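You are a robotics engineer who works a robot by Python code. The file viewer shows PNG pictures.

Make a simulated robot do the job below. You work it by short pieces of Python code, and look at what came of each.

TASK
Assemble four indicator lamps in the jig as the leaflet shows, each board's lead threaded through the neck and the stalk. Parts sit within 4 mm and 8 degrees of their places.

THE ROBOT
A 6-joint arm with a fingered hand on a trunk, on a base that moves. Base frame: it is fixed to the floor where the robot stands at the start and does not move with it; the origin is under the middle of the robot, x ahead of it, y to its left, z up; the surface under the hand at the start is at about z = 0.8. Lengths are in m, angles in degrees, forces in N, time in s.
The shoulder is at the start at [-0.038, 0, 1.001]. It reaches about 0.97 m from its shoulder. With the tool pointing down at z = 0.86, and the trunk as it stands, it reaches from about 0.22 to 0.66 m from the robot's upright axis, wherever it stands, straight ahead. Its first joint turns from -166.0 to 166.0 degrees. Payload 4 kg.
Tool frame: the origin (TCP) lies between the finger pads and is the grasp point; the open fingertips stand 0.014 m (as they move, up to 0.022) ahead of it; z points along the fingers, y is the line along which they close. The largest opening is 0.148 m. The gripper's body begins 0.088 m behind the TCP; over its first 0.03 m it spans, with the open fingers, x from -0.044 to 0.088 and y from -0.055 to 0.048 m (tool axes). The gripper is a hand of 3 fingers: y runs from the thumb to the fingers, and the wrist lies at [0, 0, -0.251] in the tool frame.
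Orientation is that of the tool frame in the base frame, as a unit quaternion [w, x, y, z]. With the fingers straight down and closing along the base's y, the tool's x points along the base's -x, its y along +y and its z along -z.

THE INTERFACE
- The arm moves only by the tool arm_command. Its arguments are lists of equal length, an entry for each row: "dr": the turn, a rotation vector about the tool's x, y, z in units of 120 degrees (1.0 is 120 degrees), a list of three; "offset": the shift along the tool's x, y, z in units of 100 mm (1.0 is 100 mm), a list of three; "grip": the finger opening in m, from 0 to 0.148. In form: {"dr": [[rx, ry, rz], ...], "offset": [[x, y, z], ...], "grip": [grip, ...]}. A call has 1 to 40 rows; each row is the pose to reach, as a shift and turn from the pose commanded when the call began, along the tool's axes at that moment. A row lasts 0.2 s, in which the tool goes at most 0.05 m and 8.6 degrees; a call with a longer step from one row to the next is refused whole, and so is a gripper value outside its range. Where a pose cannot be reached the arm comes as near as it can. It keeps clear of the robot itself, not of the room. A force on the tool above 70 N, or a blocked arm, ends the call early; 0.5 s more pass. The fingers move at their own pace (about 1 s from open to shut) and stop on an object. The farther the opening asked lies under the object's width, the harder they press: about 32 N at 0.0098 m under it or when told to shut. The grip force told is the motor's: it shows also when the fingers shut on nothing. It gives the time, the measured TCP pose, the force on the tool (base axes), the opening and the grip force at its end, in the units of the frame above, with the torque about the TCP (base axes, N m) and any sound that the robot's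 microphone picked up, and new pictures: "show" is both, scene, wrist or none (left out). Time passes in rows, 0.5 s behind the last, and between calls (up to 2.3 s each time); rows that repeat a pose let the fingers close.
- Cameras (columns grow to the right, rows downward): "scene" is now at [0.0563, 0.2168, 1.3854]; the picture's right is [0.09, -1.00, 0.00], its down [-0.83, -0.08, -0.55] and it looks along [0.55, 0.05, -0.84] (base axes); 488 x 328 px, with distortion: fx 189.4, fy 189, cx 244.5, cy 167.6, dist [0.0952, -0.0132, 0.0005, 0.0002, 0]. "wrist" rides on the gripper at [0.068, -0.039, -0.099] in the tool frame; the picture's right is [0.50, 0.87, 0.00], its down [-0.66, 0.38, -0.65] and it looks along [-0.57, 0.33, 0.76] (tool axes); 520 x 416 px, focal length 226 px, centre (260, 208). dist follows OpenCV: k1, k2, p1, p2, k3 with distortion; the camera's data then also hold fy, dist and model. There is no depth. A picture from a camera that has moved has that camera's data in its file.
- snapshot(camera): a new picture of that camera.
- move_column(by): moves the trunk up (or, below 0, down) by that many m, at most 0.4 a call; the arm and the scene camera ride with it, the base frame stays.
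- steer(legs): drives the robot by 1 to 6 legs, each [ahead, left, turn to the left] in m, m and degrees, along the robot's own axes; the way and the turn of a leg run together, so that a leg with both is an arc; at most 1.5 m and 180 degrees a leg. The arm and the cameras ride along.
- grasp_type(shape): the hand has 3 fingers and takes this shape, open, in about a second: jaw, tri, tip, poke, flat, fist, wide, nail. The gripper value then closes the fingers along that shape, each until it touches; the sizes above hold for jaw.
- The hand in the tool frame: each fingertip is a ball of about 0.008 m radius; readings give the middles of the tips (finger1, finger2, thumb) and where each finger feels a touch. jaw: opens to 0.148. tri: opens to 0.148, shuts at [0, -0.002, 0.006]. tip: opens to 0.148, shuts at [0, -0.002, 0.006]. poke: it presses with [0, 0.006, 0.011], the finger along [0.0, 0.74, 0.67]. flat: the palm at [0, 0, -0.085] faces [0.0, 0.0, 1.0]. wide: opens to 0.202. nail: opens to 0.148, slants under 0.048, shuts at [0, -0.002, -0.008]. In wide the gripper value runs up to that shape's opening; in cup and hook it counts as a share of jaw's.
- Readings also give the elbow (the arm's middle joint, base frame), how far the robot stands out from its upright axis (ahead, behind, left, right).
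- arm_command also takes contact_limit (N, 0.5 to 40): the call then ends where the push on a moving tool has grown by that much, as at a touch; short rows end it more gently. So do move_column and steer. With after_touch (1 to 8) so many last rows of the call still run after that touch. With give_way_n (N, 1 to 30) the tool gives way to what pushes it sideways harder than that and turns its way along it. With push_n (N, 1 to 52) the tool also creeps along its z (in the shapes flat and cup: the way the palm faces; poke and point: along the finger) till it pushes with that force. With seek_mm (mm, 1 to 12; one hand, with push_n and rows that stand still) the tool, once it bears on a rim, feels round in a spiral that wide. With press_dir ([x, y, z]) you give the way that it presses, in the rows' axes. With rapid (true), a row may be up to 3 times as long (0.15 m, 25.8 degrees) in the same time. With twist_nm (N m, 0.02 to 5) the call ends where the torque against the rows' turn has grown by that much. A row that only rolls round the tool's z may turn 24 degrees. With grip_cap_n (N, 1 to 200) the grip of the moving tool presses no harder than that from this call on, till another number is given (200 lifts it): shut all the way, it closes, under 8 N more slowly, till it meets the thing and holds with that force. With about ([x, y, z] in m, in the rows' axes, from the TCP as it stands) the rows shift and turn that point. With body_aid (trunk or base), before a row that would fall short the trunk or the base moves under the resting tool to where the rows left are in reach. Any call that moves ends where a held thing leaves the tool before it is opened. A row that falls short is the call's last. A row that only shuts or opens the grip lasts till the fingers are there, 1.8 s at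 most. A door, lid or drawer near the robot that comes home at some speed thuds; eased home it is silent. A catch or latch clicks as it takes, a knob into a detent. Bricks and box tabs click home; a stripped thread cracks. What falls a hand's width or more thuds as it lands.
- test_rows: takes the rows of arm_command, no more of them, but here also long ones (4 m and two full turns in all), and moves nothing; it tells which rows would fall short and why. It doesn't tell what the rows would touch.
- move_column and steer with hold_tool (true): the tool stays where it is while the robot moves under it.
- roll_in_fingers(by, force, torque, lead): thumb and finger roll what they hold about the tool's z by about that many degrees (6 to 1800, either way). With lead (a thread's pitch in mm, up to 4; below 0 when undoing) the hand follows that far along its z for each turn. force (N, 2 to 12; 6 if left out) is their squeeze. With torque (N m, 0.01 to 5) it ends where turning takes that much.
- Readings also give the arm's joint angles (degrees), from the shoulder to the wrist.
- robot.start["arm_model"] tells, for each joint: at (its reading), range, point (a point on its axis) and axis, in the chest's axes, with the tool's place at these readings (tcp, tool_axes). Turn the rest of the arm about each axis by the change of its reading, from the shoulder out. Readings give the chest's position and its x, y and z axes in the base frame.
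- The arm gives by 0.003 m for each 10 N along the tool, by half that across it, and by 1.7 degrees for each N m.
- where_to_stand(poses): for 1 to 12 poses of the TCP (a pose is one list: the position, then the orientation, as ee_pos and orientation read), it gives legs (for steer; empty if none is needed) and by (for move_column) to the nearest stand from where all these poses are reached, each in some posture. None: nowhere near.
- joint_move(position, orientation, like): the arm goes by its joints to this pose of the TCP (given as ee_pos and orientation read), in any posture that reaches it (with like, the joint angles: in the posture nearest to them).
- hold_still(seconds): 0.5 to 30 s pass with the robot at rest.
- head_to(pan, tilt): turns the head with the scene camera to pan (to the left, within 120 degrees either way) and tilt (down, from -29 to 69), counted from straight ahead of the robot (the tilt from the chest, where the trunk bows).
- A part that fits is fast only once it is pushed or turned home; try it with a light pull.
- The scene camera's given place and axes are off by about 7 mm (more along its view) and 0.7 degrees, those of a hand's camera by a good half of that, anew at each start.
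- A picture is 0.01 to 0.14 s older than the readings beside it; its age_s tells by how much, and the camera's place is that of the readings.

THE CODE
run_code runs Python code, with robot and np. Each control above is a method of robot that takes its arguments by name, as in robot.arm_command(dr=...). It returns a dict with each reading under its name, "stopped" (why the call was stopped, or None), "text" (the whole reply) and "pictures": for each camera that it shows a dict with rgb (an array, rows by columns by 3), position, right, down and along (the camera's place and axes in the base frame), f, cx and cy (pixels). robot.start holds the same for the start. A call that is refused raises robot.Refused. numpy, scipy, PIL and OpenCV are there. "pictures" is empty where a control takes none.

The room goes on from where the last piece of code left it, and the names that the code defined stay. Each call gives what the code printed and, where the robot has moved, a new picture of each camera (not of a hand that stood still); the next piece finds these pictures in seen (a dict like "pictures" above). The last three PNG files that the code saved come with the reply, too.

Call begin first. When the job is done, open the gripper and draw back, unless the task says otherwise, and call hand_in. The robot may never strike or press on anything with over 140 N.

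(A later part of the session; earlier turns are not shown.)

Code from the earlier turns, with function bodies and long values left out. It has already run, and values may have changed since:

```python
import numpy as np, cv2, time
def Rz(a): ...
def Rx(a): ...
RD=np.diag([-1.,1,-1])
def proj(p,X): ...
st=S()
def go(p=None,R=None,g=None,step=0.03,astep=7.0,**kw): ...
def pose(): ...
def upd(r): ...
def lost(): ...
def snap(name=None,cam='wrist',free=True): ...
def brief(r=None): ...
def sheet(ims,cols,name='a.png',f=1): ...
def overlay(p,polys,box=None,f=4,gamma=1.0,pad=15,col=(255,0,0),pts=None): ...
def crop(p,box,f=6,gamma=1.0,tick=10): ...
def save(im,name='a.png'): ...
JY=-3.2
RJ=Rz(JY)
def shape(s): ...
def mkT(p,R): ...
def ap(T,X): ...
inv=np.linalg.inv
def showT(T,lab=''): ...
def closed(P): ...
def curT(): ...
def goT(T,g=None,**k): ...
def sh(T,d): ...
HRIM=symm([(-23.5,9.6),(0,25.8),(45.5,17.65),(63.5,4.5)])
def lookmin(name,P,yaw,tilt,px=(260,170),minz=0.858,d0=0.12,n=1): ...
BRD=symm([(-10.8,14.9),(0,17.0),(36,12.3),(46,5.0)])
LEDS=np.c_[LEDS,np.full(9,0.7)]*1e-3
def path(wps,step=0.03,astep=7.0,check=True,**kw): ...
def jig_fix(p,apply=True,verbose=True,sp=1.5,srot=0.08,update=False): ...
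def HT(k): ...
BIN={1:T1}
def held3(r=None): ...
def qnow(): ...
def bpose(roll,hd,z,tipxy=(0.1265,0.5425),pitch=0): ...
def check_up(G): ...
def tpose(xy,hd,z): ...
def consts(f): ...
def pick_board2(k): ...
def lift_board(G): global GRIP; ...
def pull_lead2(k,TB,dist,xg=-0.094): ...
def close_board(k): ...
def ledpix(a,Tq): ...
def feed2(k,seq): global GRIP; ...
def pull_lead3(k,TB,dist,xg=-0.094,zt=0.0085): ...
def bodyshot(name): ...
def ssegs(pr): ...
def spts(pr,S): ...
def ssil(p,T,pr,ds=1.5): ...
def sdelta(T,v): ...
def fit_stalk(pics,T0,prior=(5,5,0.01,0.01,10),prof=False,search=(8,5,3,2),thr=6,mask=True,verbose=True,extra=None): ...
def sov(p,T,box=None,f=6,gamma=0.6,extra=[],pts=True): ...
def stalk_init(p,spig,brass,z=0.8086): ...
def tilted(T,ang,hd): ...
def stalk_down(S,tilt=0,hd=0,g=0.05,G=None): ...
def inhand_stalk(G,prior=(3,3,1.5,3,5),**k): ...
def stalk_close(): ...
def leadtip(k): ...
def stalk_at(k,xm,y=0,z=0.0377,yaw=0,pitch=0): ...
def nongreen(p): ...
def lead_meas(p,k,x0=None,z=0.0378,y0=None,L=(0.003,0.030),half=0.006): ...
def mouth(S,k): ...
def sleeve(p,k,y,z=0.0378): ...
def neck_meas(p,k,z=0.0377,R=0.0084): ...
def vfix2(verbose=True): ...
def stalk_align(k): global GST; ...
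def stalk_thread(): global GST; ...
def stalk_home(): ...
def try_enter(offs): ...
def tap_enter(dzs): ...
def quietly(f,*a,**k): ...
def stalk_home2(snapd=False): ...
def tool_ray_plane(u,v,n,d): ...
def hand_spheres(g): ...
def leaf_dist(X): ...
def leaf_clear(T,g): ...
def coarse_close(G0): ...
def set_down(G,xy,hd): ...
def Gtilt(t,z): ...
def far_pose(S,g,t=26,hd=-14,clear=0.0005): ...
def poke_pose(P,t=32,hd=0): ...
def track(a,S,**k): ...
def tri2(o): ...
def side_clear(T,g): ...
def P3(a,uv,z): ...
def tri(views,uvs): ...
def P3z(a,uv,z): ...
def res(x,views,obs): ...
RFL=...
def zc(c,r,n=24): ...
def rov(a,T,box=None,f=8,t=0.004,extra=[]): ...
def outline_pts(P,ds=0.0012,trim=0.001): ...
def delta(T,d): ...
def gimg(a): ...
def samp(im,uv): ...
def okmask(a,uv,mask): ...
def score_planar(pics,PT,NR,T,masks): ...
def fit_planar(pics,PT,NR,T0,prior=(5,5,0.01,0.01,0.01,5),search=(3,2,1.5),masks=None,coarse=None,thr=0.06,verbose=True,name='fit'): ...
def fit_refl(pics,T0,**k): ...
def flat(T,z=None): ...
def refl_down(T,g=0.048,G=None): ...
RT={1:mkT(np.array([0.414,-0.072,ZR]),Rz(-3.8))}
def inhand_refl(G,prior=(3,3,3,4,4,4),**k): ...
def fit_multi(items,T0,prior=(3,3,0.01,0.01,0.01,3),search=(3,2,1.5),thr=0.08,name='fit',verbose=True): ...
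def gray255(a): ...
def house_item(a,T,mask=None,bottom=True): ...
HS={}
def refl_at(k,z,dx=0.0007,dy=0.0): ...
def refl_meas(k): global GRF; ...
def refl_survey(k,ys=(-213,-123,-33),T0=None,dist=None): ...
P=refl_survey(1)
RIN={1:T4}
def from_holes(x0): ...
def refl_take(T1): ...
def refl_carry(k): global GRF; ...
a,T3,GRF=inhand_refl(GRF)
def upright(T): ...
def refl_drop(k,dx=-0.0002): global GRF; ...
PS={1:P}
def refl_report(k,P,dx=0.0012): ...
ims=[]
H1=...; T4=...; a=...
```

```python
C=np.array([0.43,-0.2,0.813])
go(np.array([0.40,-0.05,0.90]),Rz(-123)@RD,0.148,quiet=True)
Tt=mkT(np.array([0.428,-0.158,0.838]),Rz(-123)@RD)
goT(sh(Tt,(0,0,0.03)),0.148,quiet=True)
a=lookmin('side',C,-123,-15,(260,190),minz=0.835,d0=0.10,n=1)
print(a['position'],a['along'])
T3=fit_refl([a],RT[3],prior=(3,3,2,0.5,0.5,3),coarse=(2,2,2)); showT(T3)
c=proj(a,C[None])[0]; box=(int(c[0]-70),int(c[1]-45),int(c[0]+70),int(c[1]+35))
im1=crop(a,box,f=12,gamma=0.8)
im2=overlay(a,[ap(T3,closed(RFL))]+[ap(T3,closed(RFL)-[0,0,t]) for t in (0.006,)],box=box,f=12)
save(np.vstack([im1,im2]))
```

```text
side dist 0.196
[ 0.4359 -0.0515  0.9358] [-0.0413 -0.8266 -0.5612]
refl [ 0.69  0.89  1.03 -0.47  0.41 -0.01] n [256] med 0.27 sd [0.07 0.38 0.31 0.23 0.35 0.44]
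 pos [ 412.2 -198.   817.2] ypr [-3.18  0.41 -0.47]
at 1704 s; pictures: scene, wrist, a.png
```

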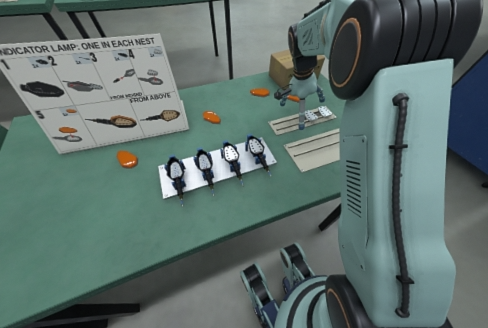

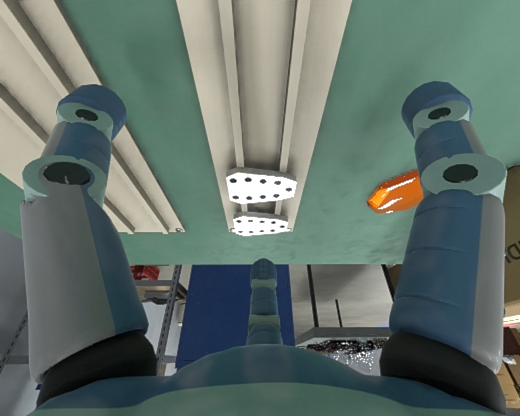

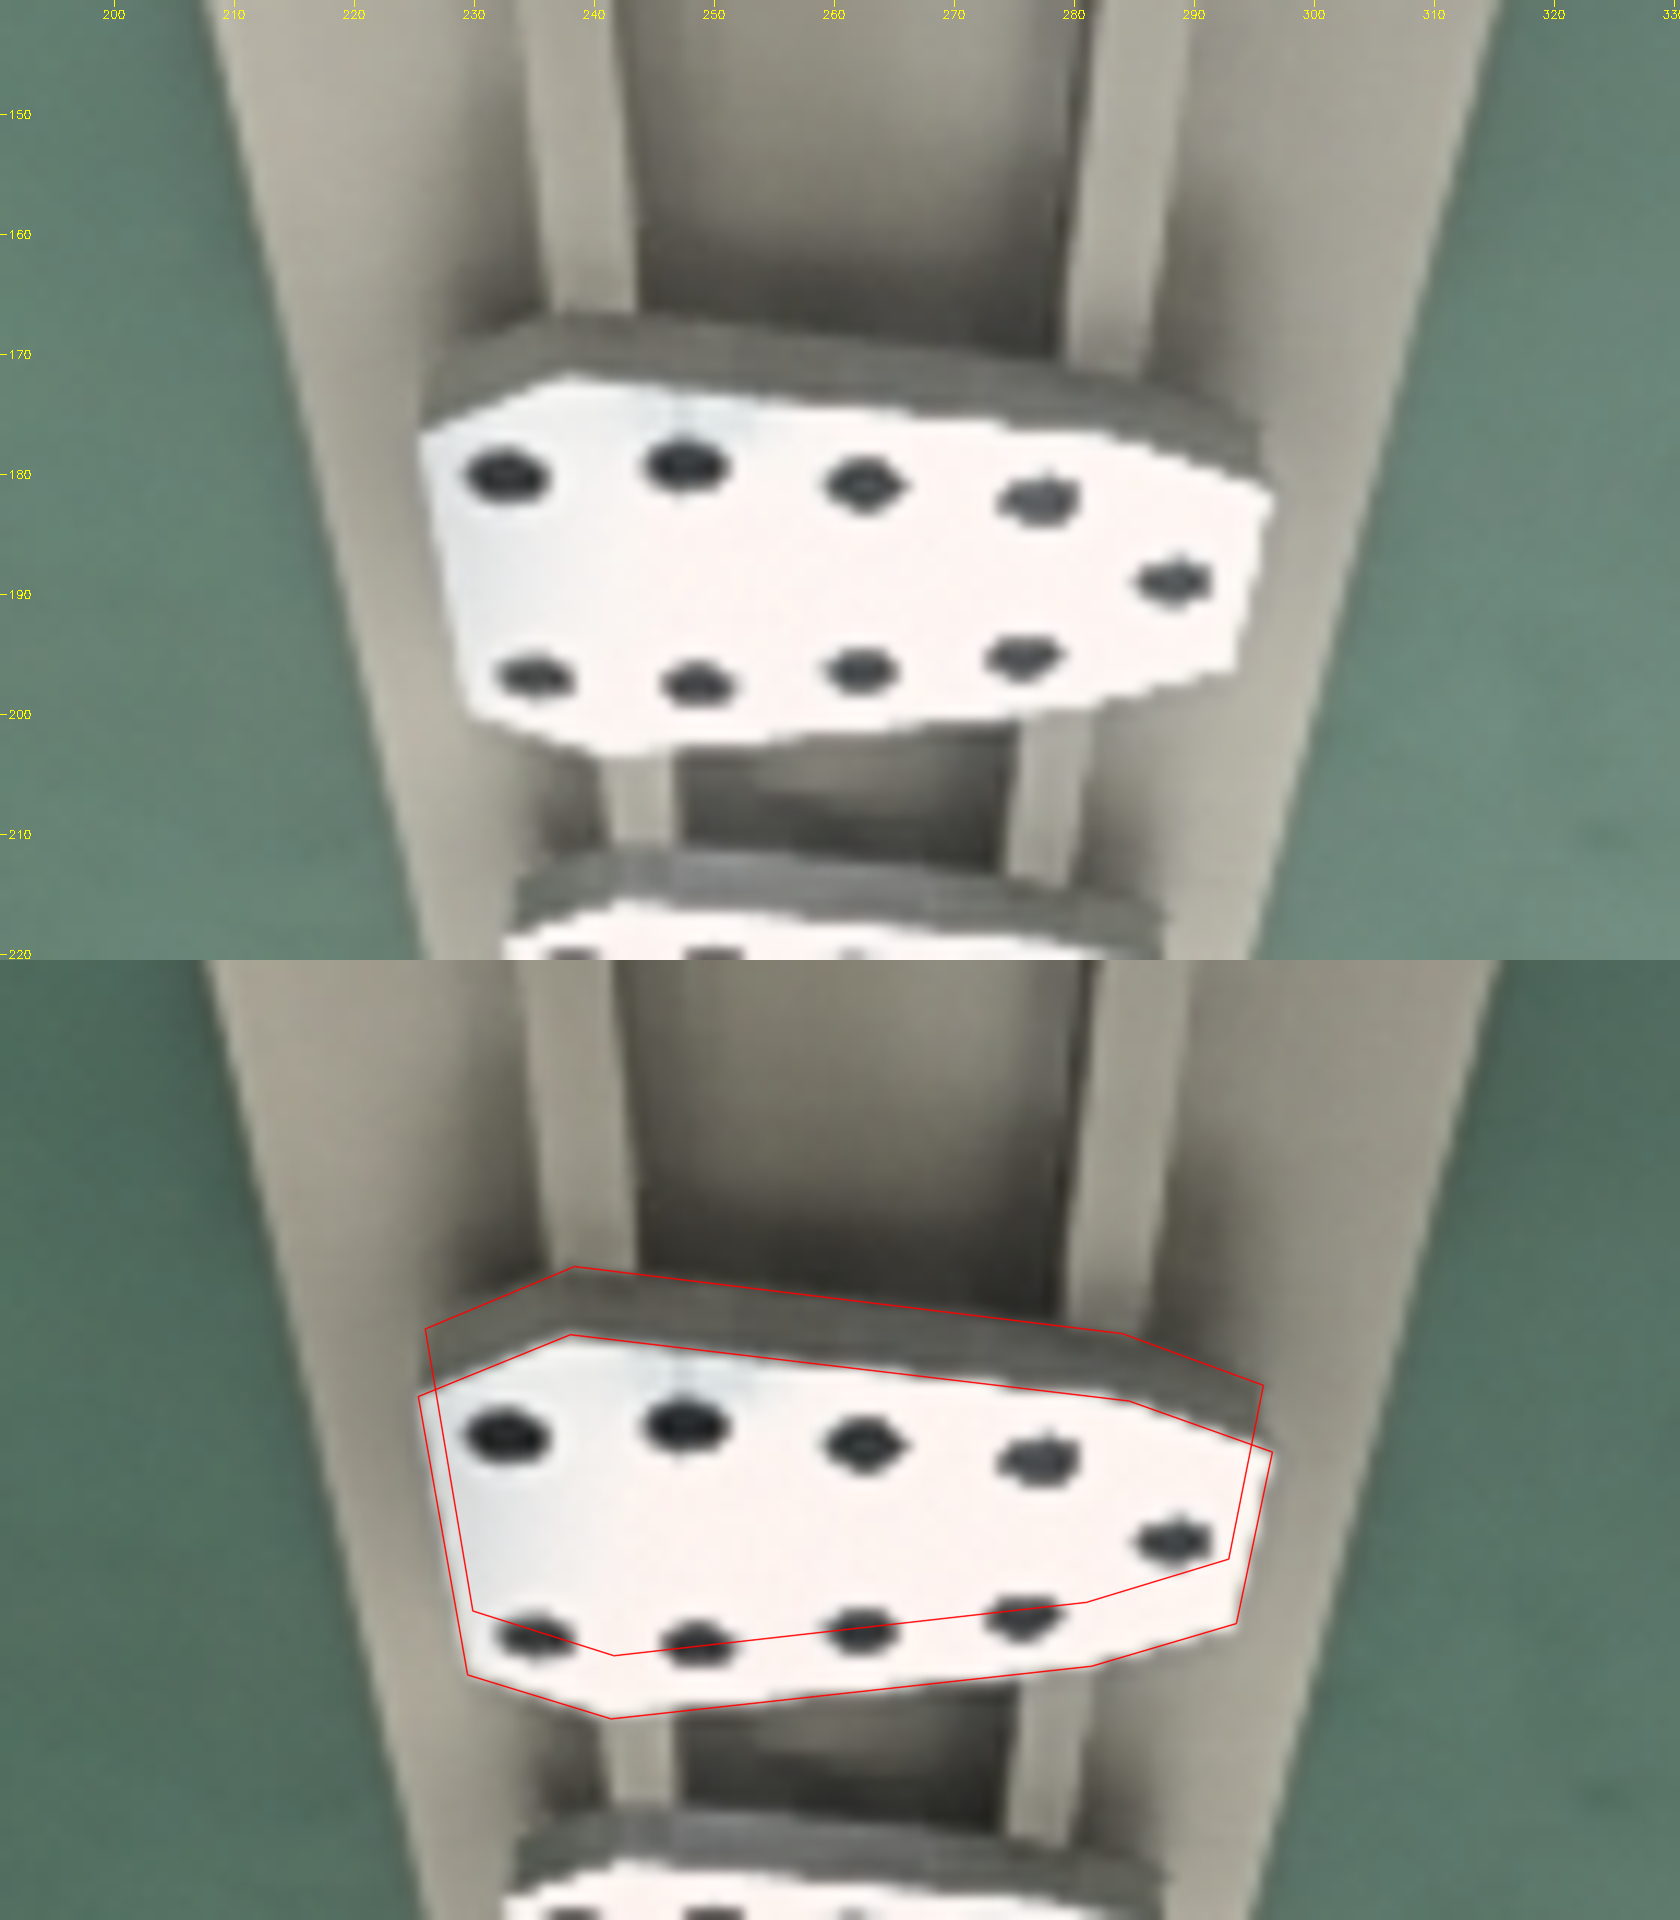

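```python
go(np.array([0.40,-0.05,0.91]),Rz(-160)@RD,0.1,quiet=True); shape('jaw'); go(g=0.003,grip_cap_n=5,quiet=True)
def probe(k,x,y=0,z0=0.004,z1=-0.014,lim=2.0):
    R=Rz(JY-210)@RD; P=np.ravel(ap(HT(k),[x,y,0])); 
    path([(np.r_[pose()[0][:2],max(pose()[0][2],0.885)],pose()[1],0.003),(np.r_[P[:2],0.885],R,0.003),(P+[0,0,0.0148+z0],R,0.003)],quiet=True)
    r=go(P+[0,0,0.0148+z1],R,0.003,step=0.001,contact_limit=lim,quiet=True)
    zs=[]; Fs=[]
    for i in range(3):
        h=robot.hold_still(seconds=0.5); zs.append(h['ee_pos'][2]); 
    z=np.mean(zs); print('nest',k,'x',x,'stopped',bool(r['stopped']),'tip z rel rim',round((z-0.0148-0.8478)*1e3,2),'F',h.get('mean force',h['contact_force']),'touch',h.get('touch'))
    a=snap(); v=jig_fix(a,apply=False,srot=0.01,verbose=False); print('   by picture',None if v is None else round((pose()[0][2]+v[2]*1e-3-0.0148-0.8478)*1e3,2))
    p,R=pose(); go(np.r_[p[:2],0.885],R,0.003,step=0.008,quiet=True)
    return a
ims=[]
ims.append(probe(3,0.016,z0=-0.002)['rgb']); ims.append(probe(2,0.016)['rgb']); ims.append(probe(1,0.016)['rgb']); sheet(ims,3)
```

```text
t 1706.4 est [ 0.4007 -0.0496  0.9095] ee [0.4013, -0.0496, 0.9091] F [0.4, 0.0, -0.1] w 0.1444 gf 0.2 stop: None
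   tips [[0.0698, 0.0396, 0.0066], [-0.0701, 0.0398, 0.0061], [0.0008, -0.0809, 0.0061]]
t 1716.9 est [0.3606 0.2657 0.855 ] ee [0.3606, 0.2657, 0.8552] F [-0.3, 0.1, 0.4] w 0.003 gf 0.1 stop: stopped in row 7: the force on the tool changed by as much as was asked; the commanded pose now lies on the row's line, as far along as the tool got
   > touch: [[0.0112, 0.003, 0.0121], -, -]
   > stopped in row 7: the force on the tool changed by as much as was asked; the commanded pose now lies on the row's line, as far along as the tool got
nest 3 x 0.016 stopped True tip z rel rim -7.3 F [-0.45, 0.06, 0.61] touch None
   by picture -5.48
t 1722.9 est [0.3557 0.1768 0.8622] ee [0.3557, 0.1768, 0.8626] F [-0.2, -0.3, 0.6] w 0.0029 gf 0.0 stop: stopped in row 7: the force on the tool changed by as much as was asked; the commanded pose now lies on the row's line, as far along as the tool got
   > touch: [[0.0043, 0.0063, 0.0153], -, -]
   > stopped in row 7: the force on the tool changed by as much as was asked; the commanded pose now lies on the row's line, as far along as the tool got
nest 2 x 0.016 stopped True tip z rel rim 0.0 F [-0.08, 0.21, 0.36] touch None
   by picture 1.05
t 1728.8 est [0.3499 0.0858 0.8618] ee [0.3499, 0.0858, 0.8621] F [-0.7, 0.9, 1.5] w 0.0038 gf 0.0 stop: stopped in row 6: the force on the tool changed by as much as was asked; the commanded pose now lies on the row's line, as far along as the tool got
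   > stopped in row 6: the force on the tool changed by as much as was asked; the commanded pose now lies on the row's line, as far along as the tool got
nest 1 x 0.016 stopped True tip z rel rim -0.5 F [-0.28, 0.1, -0.09] touch None
   by picture 0.17
at 1731 s; pictures: scene, wrist, a.png
```

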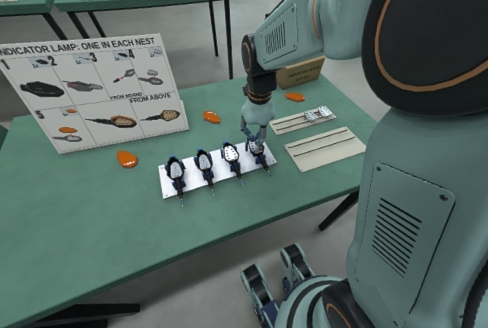

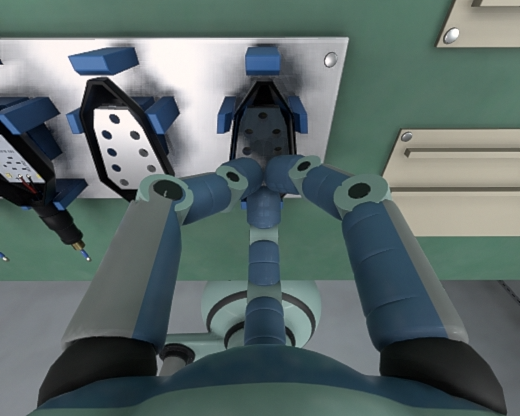

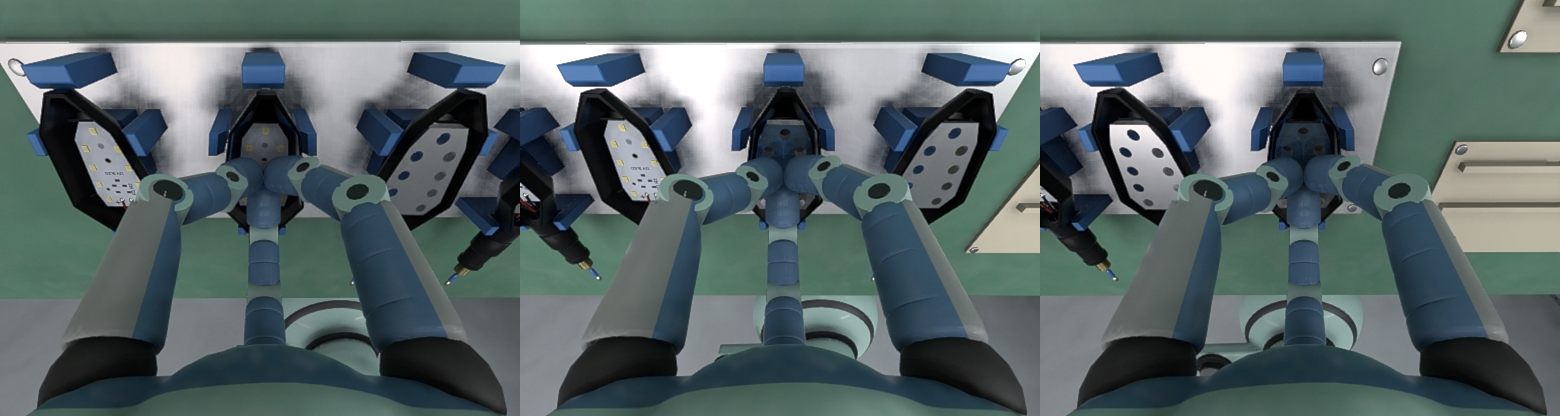

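```python
def probe2(k,x,z0,z1,yaw=JY-210):
    R=Rz(yaw)@RD; P=np.ravel(ap(HT(k),[x,0,0]))
    path([(np.r_[pose()[0][:2],max(pose()[0][2],0.885)],pose()[1],0.003),(np.r_[P[:2],0.885],R,0.003),(P+[0,0,0.0148+z0],R,0.003)],quiet=True)
    r=go(P+[0,0,0.0148+z1],R,0.003,step=0.001,contact_limit=2.0,quiet=True)
    z=[[0,0,0]]
    r=robot.arm_command(dr=z*8,offset=z*8,grip=[0.003]*8,push_n=2.5); lost(); upd(r)
    print('nest',k,'x',x,'tip z rel rim',round((r['ee_pos'][2]-0.0148-0.8478)*1e3,2),'F',r['contact_force'],'touch',r.get('touch'),'tips',r['fingertips'])
    p,R=pose(); go(np.r_[p[:2],0.885],R,0.003,step=0.008,quiet=True)
probe2(3,0.009,-0.002,-0.014); probe2(2,0.012,0.004,-0.006); probe2(1,0.012,0.004,-0.006)
```

```text
t 1735.6 est [0.354  0.2678 0.8566] ee [0.354, 0.2678, 0.8568] F [0.6, 0.0, 0.2] w 0.0037 gf 0.0 stop: stopped in row 8: the force on the tool changed by as much as was asked; the commanded pose now lies on the row's line, as far along as the tool got
   > touch: [-, -, [0.0001, -0.0101, 0.0153]]
   > stopped in row 8: the force on the tool changed by as much as was asked; the commanded pose now lies on the row's line, as far along as the tool got
nest 3 x 0.009 tip z rel rim -5.4 F [0.4, -1.1, 1.7] touch [[0.0066, 0.003, 0.0151], None, [-0.0013, -0.0103, 0.0148]] tips [[0.0072, 0.0044, 0.0051], [-0.0081, 0.0035, 0.006], [0.0, -0.0097, 0.0052]]
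t 1742.0 est [0.3514 0.1766 0.8619] ee [0.3514, 0.1766, 0.862] F [0.3, -0.8, -0.1] w 0.0038 gf 0.1 stop: stopped in row 5: the force on the tool changed by as much as was asked; the commanded pose now lies on the row's line, as far along as the tool got
   > stopped in row 5: the force on the tool changed by as much as was asked; the commanded pose now lies on the row's line, as far along as the tool got
nest 2 x 0.012 tip z rel rim -0.3 F [1.3, 0.4, 0.4] touch None tips [[0.0068, 0.0038, 0.0056], [-0.006, 0.0043, 0.0056], [0.0004, -0.0079, 0.0055]]
t 1745.0 est [0.3516 0.1754 0.8663] ee [0.3516, 0.1754, 0.8658] F [-0.1, -1.0, 0.9] w 0.0024 gf 0.1 stop: stopped in row 3: the held thing left the tool; the commanded pose is now the measured one
   > stopped in row 3: the held thing left the tool; the commanded pose is now the measured one
t 1748.5 est [0.3461 0.0874 0.862 ] ee [0.3461, 0.0874, 0.8621] F [-1.2, -0.6, 0.4] w 0.0024 gf 0.0 stop: stopped in row 8: the force on the tool changed by as much as was asked; the commanded pose now lies on the row's line, as far along as the tool got
   > touch: [-, -, [0.0002, -0.0106, 0.0144]]
   > stopped in row 8: the force on the tool changed by as much as was asked; the commanded pose now lies on the row's line, as far along as the tool got
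nest 1 x 0.012 tip z rel rim -0.7 F [0.7, 0.7, 4.0] touch [[0.0048, 0.007, 0.0151], None, [0.0003, -0.0095, 0.0144]] tips [[0.0078, 0.005, 0.0054], [-0.008, 0.0049, 0.0059], [-0.0001, -0.0089, 0.006]]
at 1752 s; pictures: scene, wrist
```

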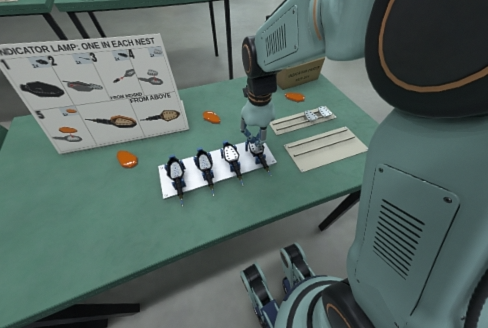

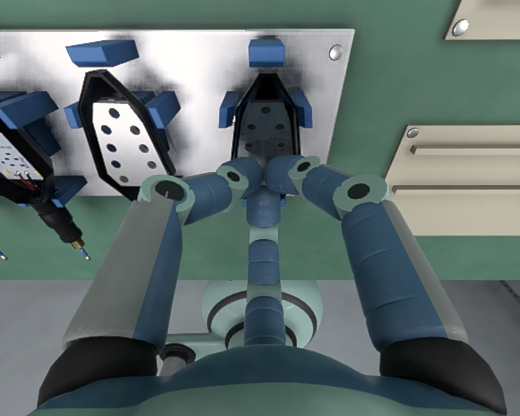

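```python
go(np.array([0.41,-0.05,0.89]),Rz(-213)@RD,0.1,quiet=True); shape('nail')
Gs=mkT(np.array([0.0099,0.0,-0.0028]),Rz(-30)@Rx(180))
a,T2=refl_down(RT[3],G=Gs); G=inv(T2)@curT()
r=go(g=0,grip_cap_n=4); a,T3,G=inhand_refl(G); assert held3()
p,R=pose(); r=go(p+np.array([0.056,0.998,0])*0.025,R,0,step=0.003,contact_limit=3)
a,T3,G=inhand_refl(G); p,R=pose(); path([(p,R,g) for g in (0.04,0.044,0.048)],quiet=True)
a=snap(); T1=fit_refl([a],flat(T3,0.816),prior=(3,3,1,0.01,0.01,3),coarse=(2,2,2)); T1=flat(T1); showT(T1)
a,T3,GRF=refl_take(T1)
save(rov(a,T3,box=(100,60,430,280),f=4,t=0,extra=[ap(RT[4],closed(RFL))]))
```

```text
t 1754.1 est [ 0.4108 -0.0495  0.8905] ee [0.4116, -0.0487, 0.8907] F [-0.1, 0.1, -0.6] w 0.1442 gf 0.1 stop: None
   tips [[0.07, 0.0411, 0.006], [-0.0709, 0.0407, 0.0058], [0.0004, -0.0811, 0.0068]]
refl [-0.91 -0.11 -0.67  0.    0.   -0.29] n [243] med 0.23 sd [0.07 0.05 0.13 0.01 0.01 0.12]
refl pos [ 410.6 -198.9  815.5] ypr [-3.46  0.    0.  ]
refl [-0.41 -0.32 -0.19  0.    0.    0.29] n [244] med 0.24 sd [0.07 0.05 0.1  0.01 0.01 0.11]
tool in refl pos [10.6  0.1  3.3] ypr [ -30.48    0.09 -179.9 ]
refl [-0.15  0.63 -0.12 -0.12  0.77 -0.06] n [241] med 0.22 sd [0.1  0.04 0.13 0.25 0.19 0.11]
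tool in refl pos [10.3 -0.6 -2.5] ypr [ -30.03   -0.78 -179.32]
None None
t 1761.4 est [ 0.4202 -0.1998  0.8126] ee [0.4202, -0.2003, 0.8138] F [0.1, -0.9, 0.8] w 0.0364 gf 3.9 stop: None
   > mean force: [0.06, -0.05, 0.55]
   > touch: [[0.0203, 0.0075, -0.0023], [-0.0177, 0.0102, -0.0048], [0.0046, -0.0213, -0.0019]]
refl [-0.12 -0.83 -0.2   0.05 -0.08 -0.63] n [193] med 0.24 sd [0.12 0.05 0.15 0.28 0.26 0.11]
   tool in refl pos [10.4  0.3 -2.3] ypr [ -29.39   -0.74 -179.41]
t 1763.6 est [ 0.4216 -0.1753  0.8129] ee [0.4215, -0.1772, 0.8141] F [-0.3, -0.3, 0.3] w 0.0365 gf 2.9 stop: None
   > touch: [[0.021, 0.0064, -0.0032], [-0.0167, 0.0095, -0.0044], [0.0033, -0.0224, -0.0018]]
refl [ 0.69 -0.35 -0.26  0.32 -0.11  1.52] n [188] med 0.26 sd [0.15 0.06 0.18 0.3  0.29 0.13]
   tool in refl pos [ 9.7  0.4 -2. ] ypr [ -30.91   -0.81 -179.74]
refl [ 0.28  0.35 -0.65  0.    0.   -0.15] n [236] med 0.27 sd [0.07 0.05 0.11 0.01 0.01 0.11]
 pos [ 412.3 -174.9  815.4] ypr [-2.56  0.    0.  ]
t 1765.8 est [ 0.4221 -0.1754  0.8101] ee [0.4217, -0.1754, 0.8101] F [0.7, 0.1, -0.3] w 0.0484 gf 0.0 stop: None
refl [-0.03 -0.84 -0.3  -0.06  0.71  0.14] n [232] med 0.24 sd [0.1  0.05 0.12 0.23 0.2  0.11]
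 pos [ 9.9  0.9 -4.8] ypr [ -30.33   -0.53 -179.45]
t 1767.1 est [ 0.4221 -0.1753  0.8102] ee [0.4218, -0.1753, 0.81] F [-0.3, -0.4, -0.7] w 0.0377 gf 4.4 stop: None
   > mean force: [0.02, -0.06, 0.03]
   > touch: [[0.019, 0.0086, -0.0079], [-0.0181, 0.0095, -0.0087], [0.0021, -0.0209, -0.0081]]
refl [-1.01  0.92  1.17  0.69  0.43 -0.84] n [191] med 0.29 sd [0.15 0.05 0.16 0.24 0.27 0.12]
   tool in refl pos [11.   0.1 -5.8] ypr [ -29.48   -1.25 -179.84]
refl [ 0.31 -0.07 -0.32 -0.62 -0.59  0.37] n [184] med 0.21 sd [0.14 0.05 0.15 0.22 0.25 0.11]
   tool in refl pos [10.6  0.1 -5.6] ypr [ -29.85   -0.43 -179.6 ]
[[0.0196, 0.0091, -0.0076], [-0.0176, 0.0106, -0.0084], [0.0017, -0.0221, -0.0082]]
refl [ 0.01 -0.07 -0.23 -0.29  1.31  0.92] n [190] med 0.26 sd [0.14 0.05 0.16 0.25 0.28 0.1 ]
   tool in refl pos [10.7  0.1 -5.2] ypr [ -30.79   -1.41 -178.68]
[[0.0188, 0.0078, -0.0081], [-0.0175, 0.0102, -0.0095], [0.0017, -0.0215, -0.0077]]
at 1770 s; pictures: scene, wrist, a.png
```

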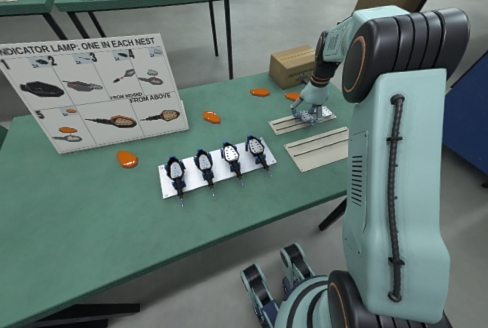

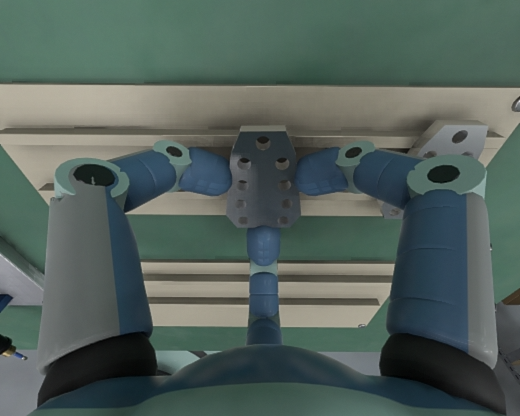

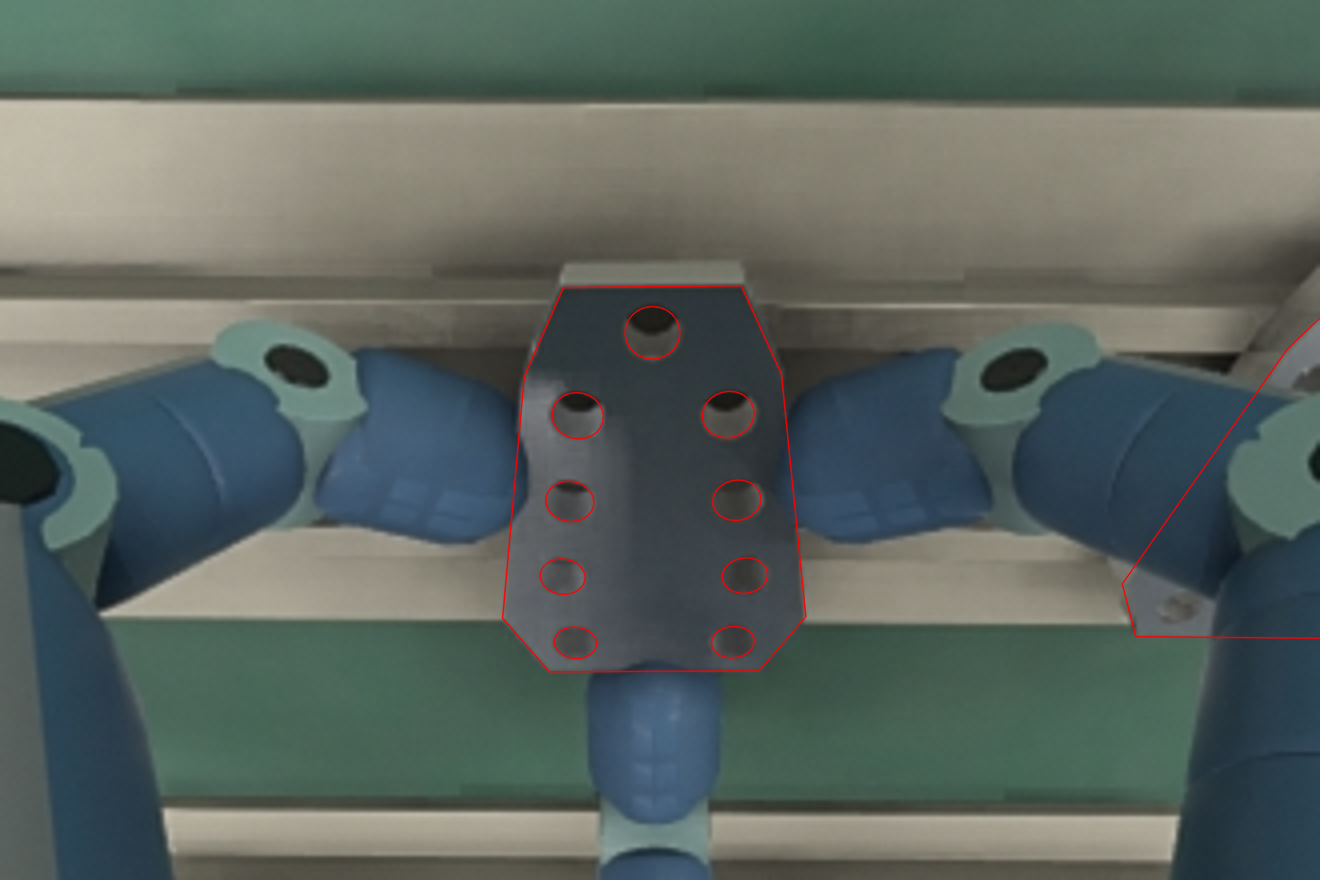

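```python
a,T3,E=refl_carry(3)
save(rov(a,T3,box=(170,40,360,260),f=5,t=0,extra=[ap(HS[3],closed(HRIM)),ap(BIN[3],zc(LEDS[8],0.0015))]))
```

```text
refl [ 0.15  0.01  0.23  0.37 -0.16 -0.47] n [146] med 0.25 sd [0.21 0.05 0.24 0.25 0.34 0.15]
   tool in refl pos [10.5  0.1 -5.4] ypr [ -30.31   -1.45 -179.08]
jig_fix [-0.76 -0.2   1.45 -0.   -0.   -0.04] n 433 med 0.26 sd [0.04 0.07 0.14]
refl in housing pos [ 0.9 -0.4 12. ] ypr [-0.17 -1.04  0.12]
at 1779 s; pictures: scene, wrist, a.png
```

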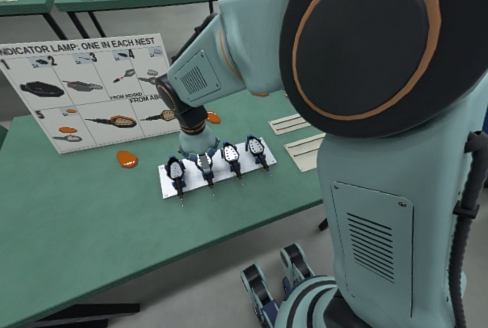

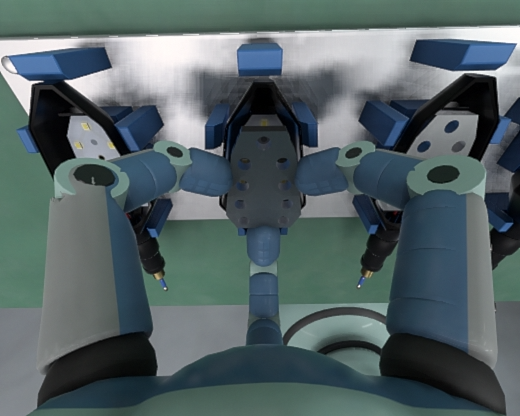

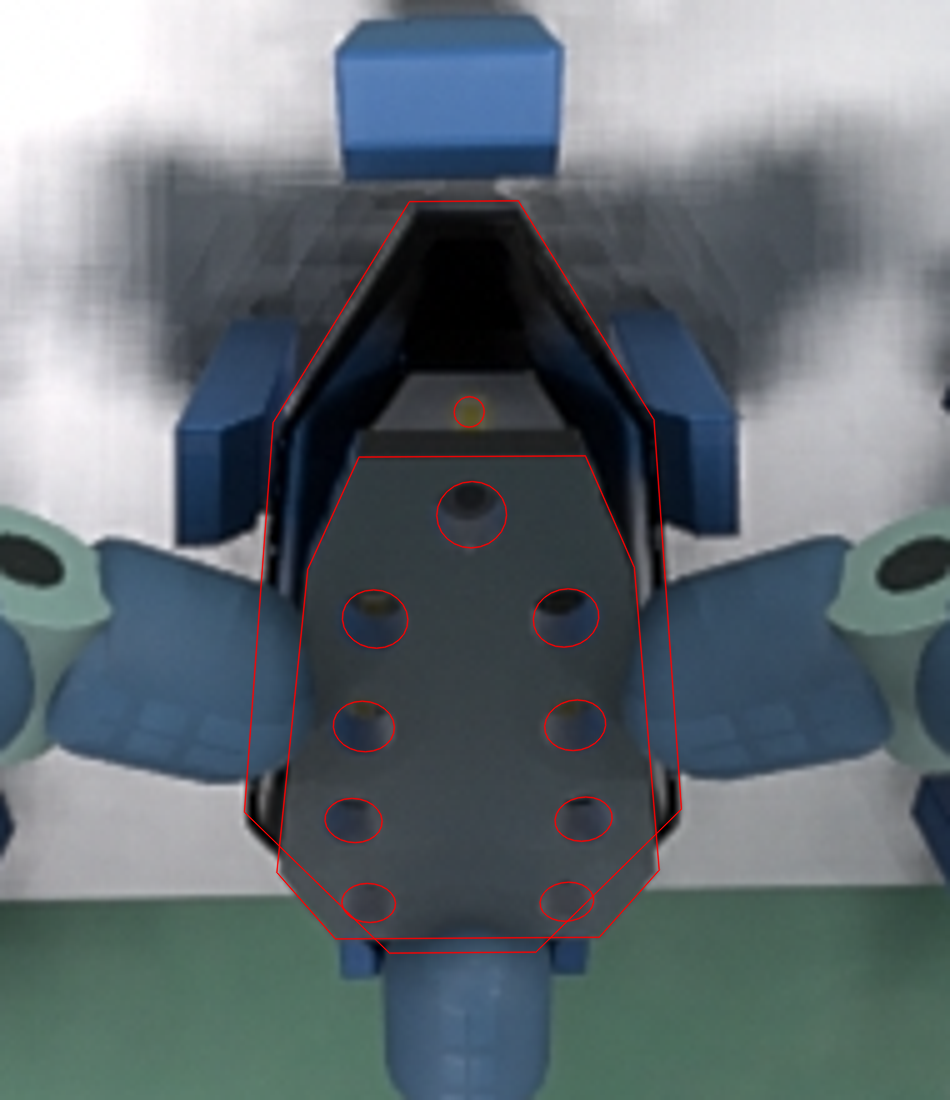

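```python
a,T4=refl_drop(3,dx=0.0); save(rov(a,T4,box=(170,40,360,260),f=5,t=0,extra=[ap(HS[3],closed(HRIM))]))
```

```text
refl in housing pos [-0.4  0.5  9.6] ypr [-0.25  1.32  0.37]
refl in housing pos [ 0.5 -0.1  9.7] ypr [-0.16  0.83  0.61]
tool z 0.8514126100138548 [0.3552, 0.266, 0.8505] [[0.0189, 0.0094, -0.0078], [-0.0176, 0.0107, -0.0097], [0.0016, -0.0207, -0.0078]]
[]
refl [ 1.13  0.21  1.23  0.08 -3.72 -0.22] n [157] med 0.13 sd [0.11 0.05 0.15 0.3  0.2  0.13]
DROPPED: refl in housing pos [ 2.1  0.2 -0.8] ypr [-0.22 -3.72  0.08]
at 1783 s; pictures: scene, wrist, a.png
```

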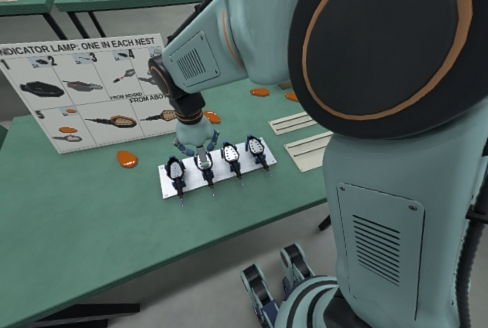

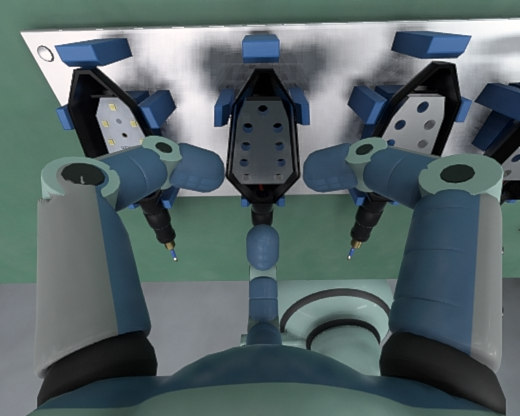

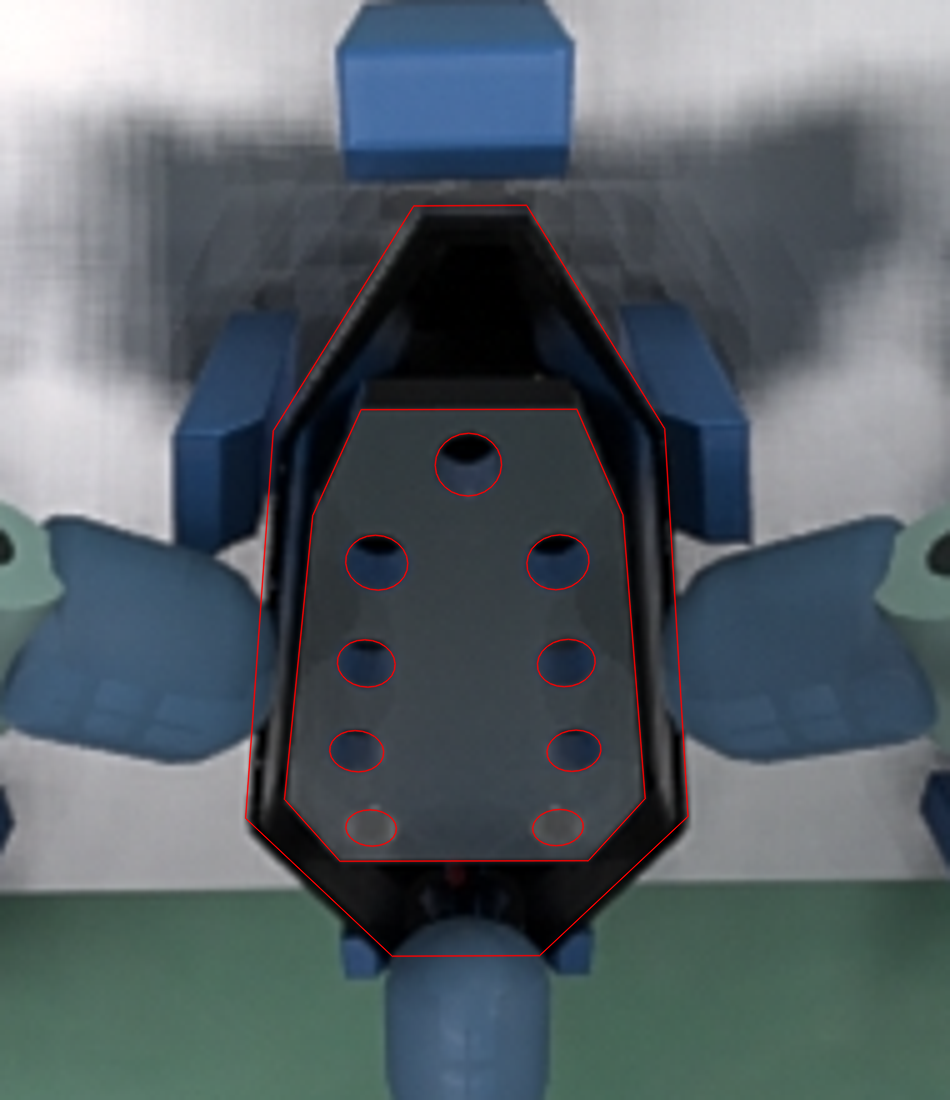

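```python
PS[3]=refl_survey(3); T4,H1=refl_report(3,PS[3],0.002)
ims=[rov(a,T4,box=(190,50,330,190),f=6,t=0,extra=[ap(H1,closed(HRIM))]) for a in PS[3]]; sheet(ims,2)
```

```text
rs dist 0.15
rs dist 0.15
rs dist 0.15
  single view pos [ 2.2 -0.  -0.2] ypr [-0.8  -3.85  0.95]
  single view pos [ 1.6  0.6 -0.3] ypr [-1.24 -3.57  0.91]
  single view pos [ 1.5  0.  -0.6] ypr [-1.   -4.97  0.45]
refl [-0.37  0.25  0.89  0.44 -4.01 -0.09] n [192, 213, 243] med 0.26 sd [0.02 0.03 0.06 0.25 0.18 0.08]
refl in nominal housing pos [ 1.7  0.1 -1.1] ypr [-0.88 -4.01  0.44]
house [-0.63 -0.28  0.65  0.   -0.   -0.99] n [118, 75, 98] med 0.25 sd [0.05 0.03 0.07 0.01 0.01 0.08]
refl in fitted housing pos [ 2.3  0.4 -1.8] ypr [ 0.11 -4.01  0.44]
at 1792 s; pictures: scene, wrist, a.png
```

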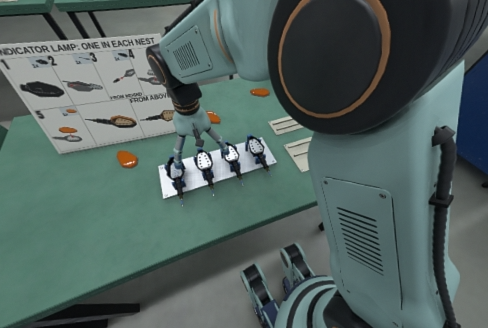

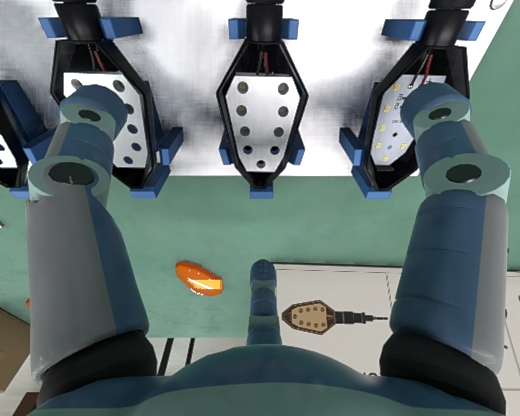

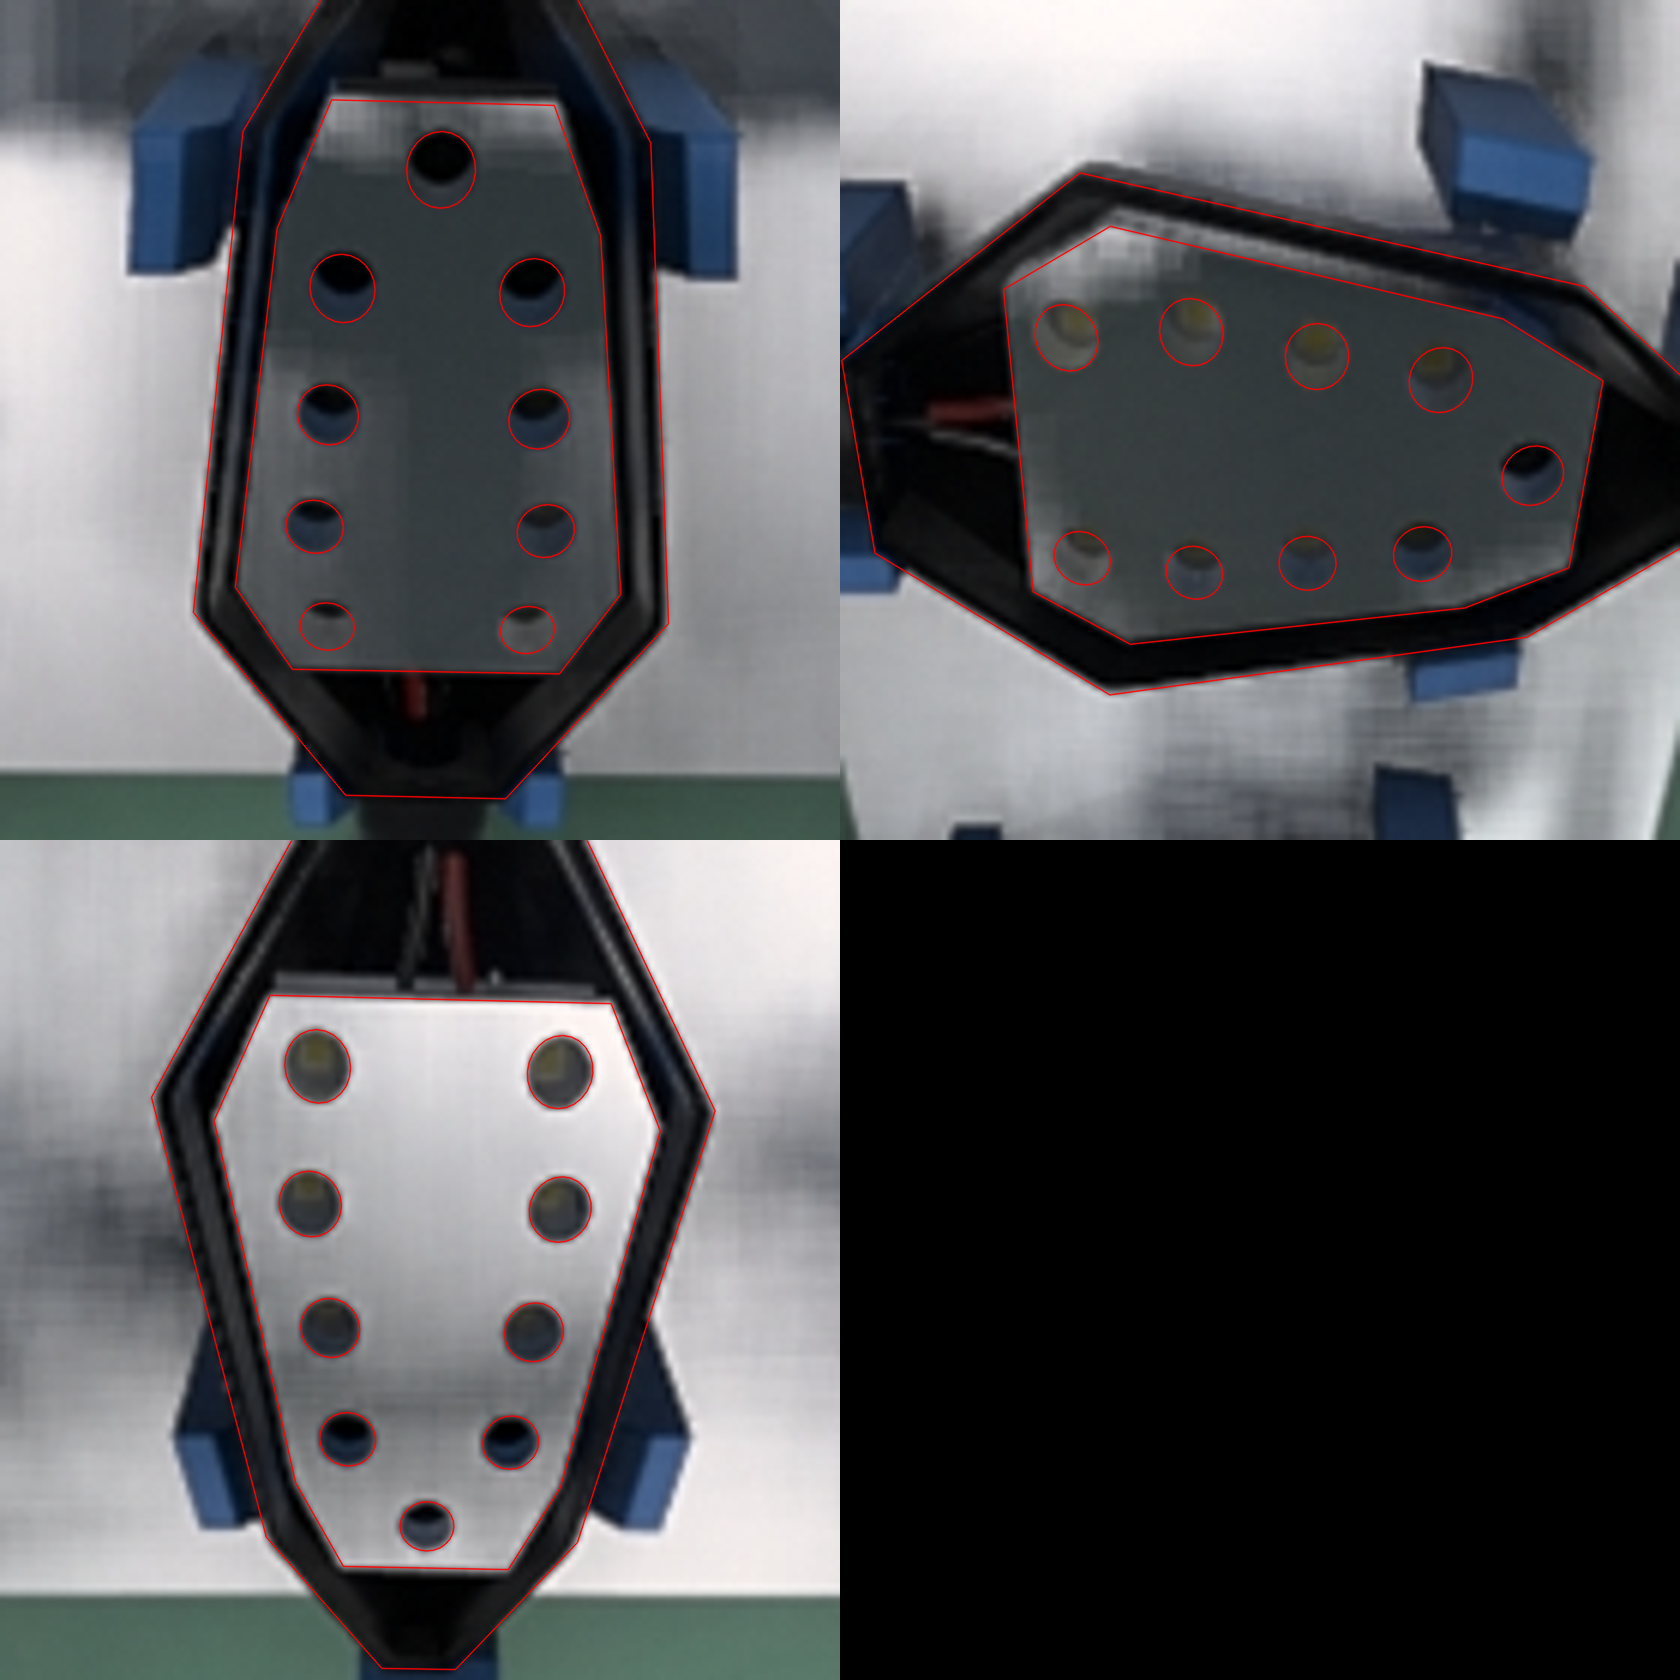

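```python
go(np.array([0.36,0.265,0.90]),Rz(-123)@RD,0.1,quiet=True); go(np.array([0.36,0.265,0.90]),Rz(-213)@RD,0.1,quiet=True); shape('jaw'); go(g=0.004,grip_cap_n=5,quiet=True)
def refl_drag(k,dx,x=0.012,T0=None):
    R=Rz(JY-210)@RD; P=np.ravel(ap(HT(k),[x,0,0]))
    path([(P+[0,0,0.0148+0.012],R,0.004),(P+[0,0,0.0148+0.005],R,0.004)],step=0.01,quiet=True)
    r=go(P+[0,0,0.0148-0.004],R,0.004,step=0.001,contact_limit=2.0,quiet=True)
    z=[[0,0,0]]; d=R.T@(RJ@np.array([dx,0,0]))*10
    n=6; off=[[0,0,0]]*3+[list(d*(i+1)/n) for i in range(n)]+[list(d)]*2
    r=robot.arm_command(dr=z*len(off),offset=[[float(v) for v in o] for o in off],grip=[0.004]*len(off),push_n=1.5); lost(); upd(r); brief(r); print([l for l in r['text'].split('\n') if 'heard' in l])
    p,R=pose(); go(p+[0,0,0.006],R,0.004,step=0.003,quiet=True); p,R=pose(); go(np.r_[p[:2],0.885],R,0.004,step=0.008,quiet=True)
    go(g=0.1,quiet=True); a=snap(); jig_fix(a,verbose=False); T4=fit_refl([a],refl_at(k,-0.001,0.001),prior=(3,3,3,5,5,4),coarse=(2,2,2)); showT(inv(HT(k))@T4,'refl in nominal housing')
    return a,T4
a,T4=refl_drag(3,-0.0022); save(rov(a,T4,box=(170,20,360,240),f=5,t=0,extra=[ap(HS[3],closed(HRIM))]))
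```

```text
t 1798.6 est [0.3593 0.2646 0.9012] ee [0.3592, 0.2647, 0.9015] F [-0.1, -0.1, 0.3] w 0.1424 gf 0.1 stop: None
   tips [[0.0708, 0.0412, 0.0059], [-0.069, 0.0396, 0.0063], [0.0003, -0.08, 0.0071]]
t 1806.9 est [0.3596 0.2672 0.8641] ee [0.3597, 0.2672, 0.8642] F [-0.7, 0.3, 0.3] w 0.0045 gf 0.0 stop: stopped in row 5: the force on the tool changed by as much as was asked; the commanded pose now lies on the row's line, as far along as the tool got
   > touch: [-, -, [0.0051, -0.0107, 0.0145]]
   > stopped in row 5: the force on the tool changed by as much as was asked; the commanded pose now lies on the row's line, as far along as the tool got
t 1809.4 est [0.3557 0.2661 0.8616] ee [0.3556, 0.2661, 0.8615] F [-0.1, -0.4, 2.5] w 0.0045 gf 0.1 stop: None
   > mean force: [0.11, 0.32, 1.43]
   > touch: [[0.0046, 0.0081, 0.0149], -, [0.0018, -0.0107, 0.0144]]
[]
refl [ 1.13  0.03  0.73  0.42 -0.26 -0.26] n [229] med 0.23 sd [0.12 0.05 0.21 0.44 0.35 0.12]
refl in nominal housing pos [ 2.2 -0.1 -0.3] ypr [-1.05 -0.27  0.42]
at 1812 s; pictures: scene, wrist, a.png
```

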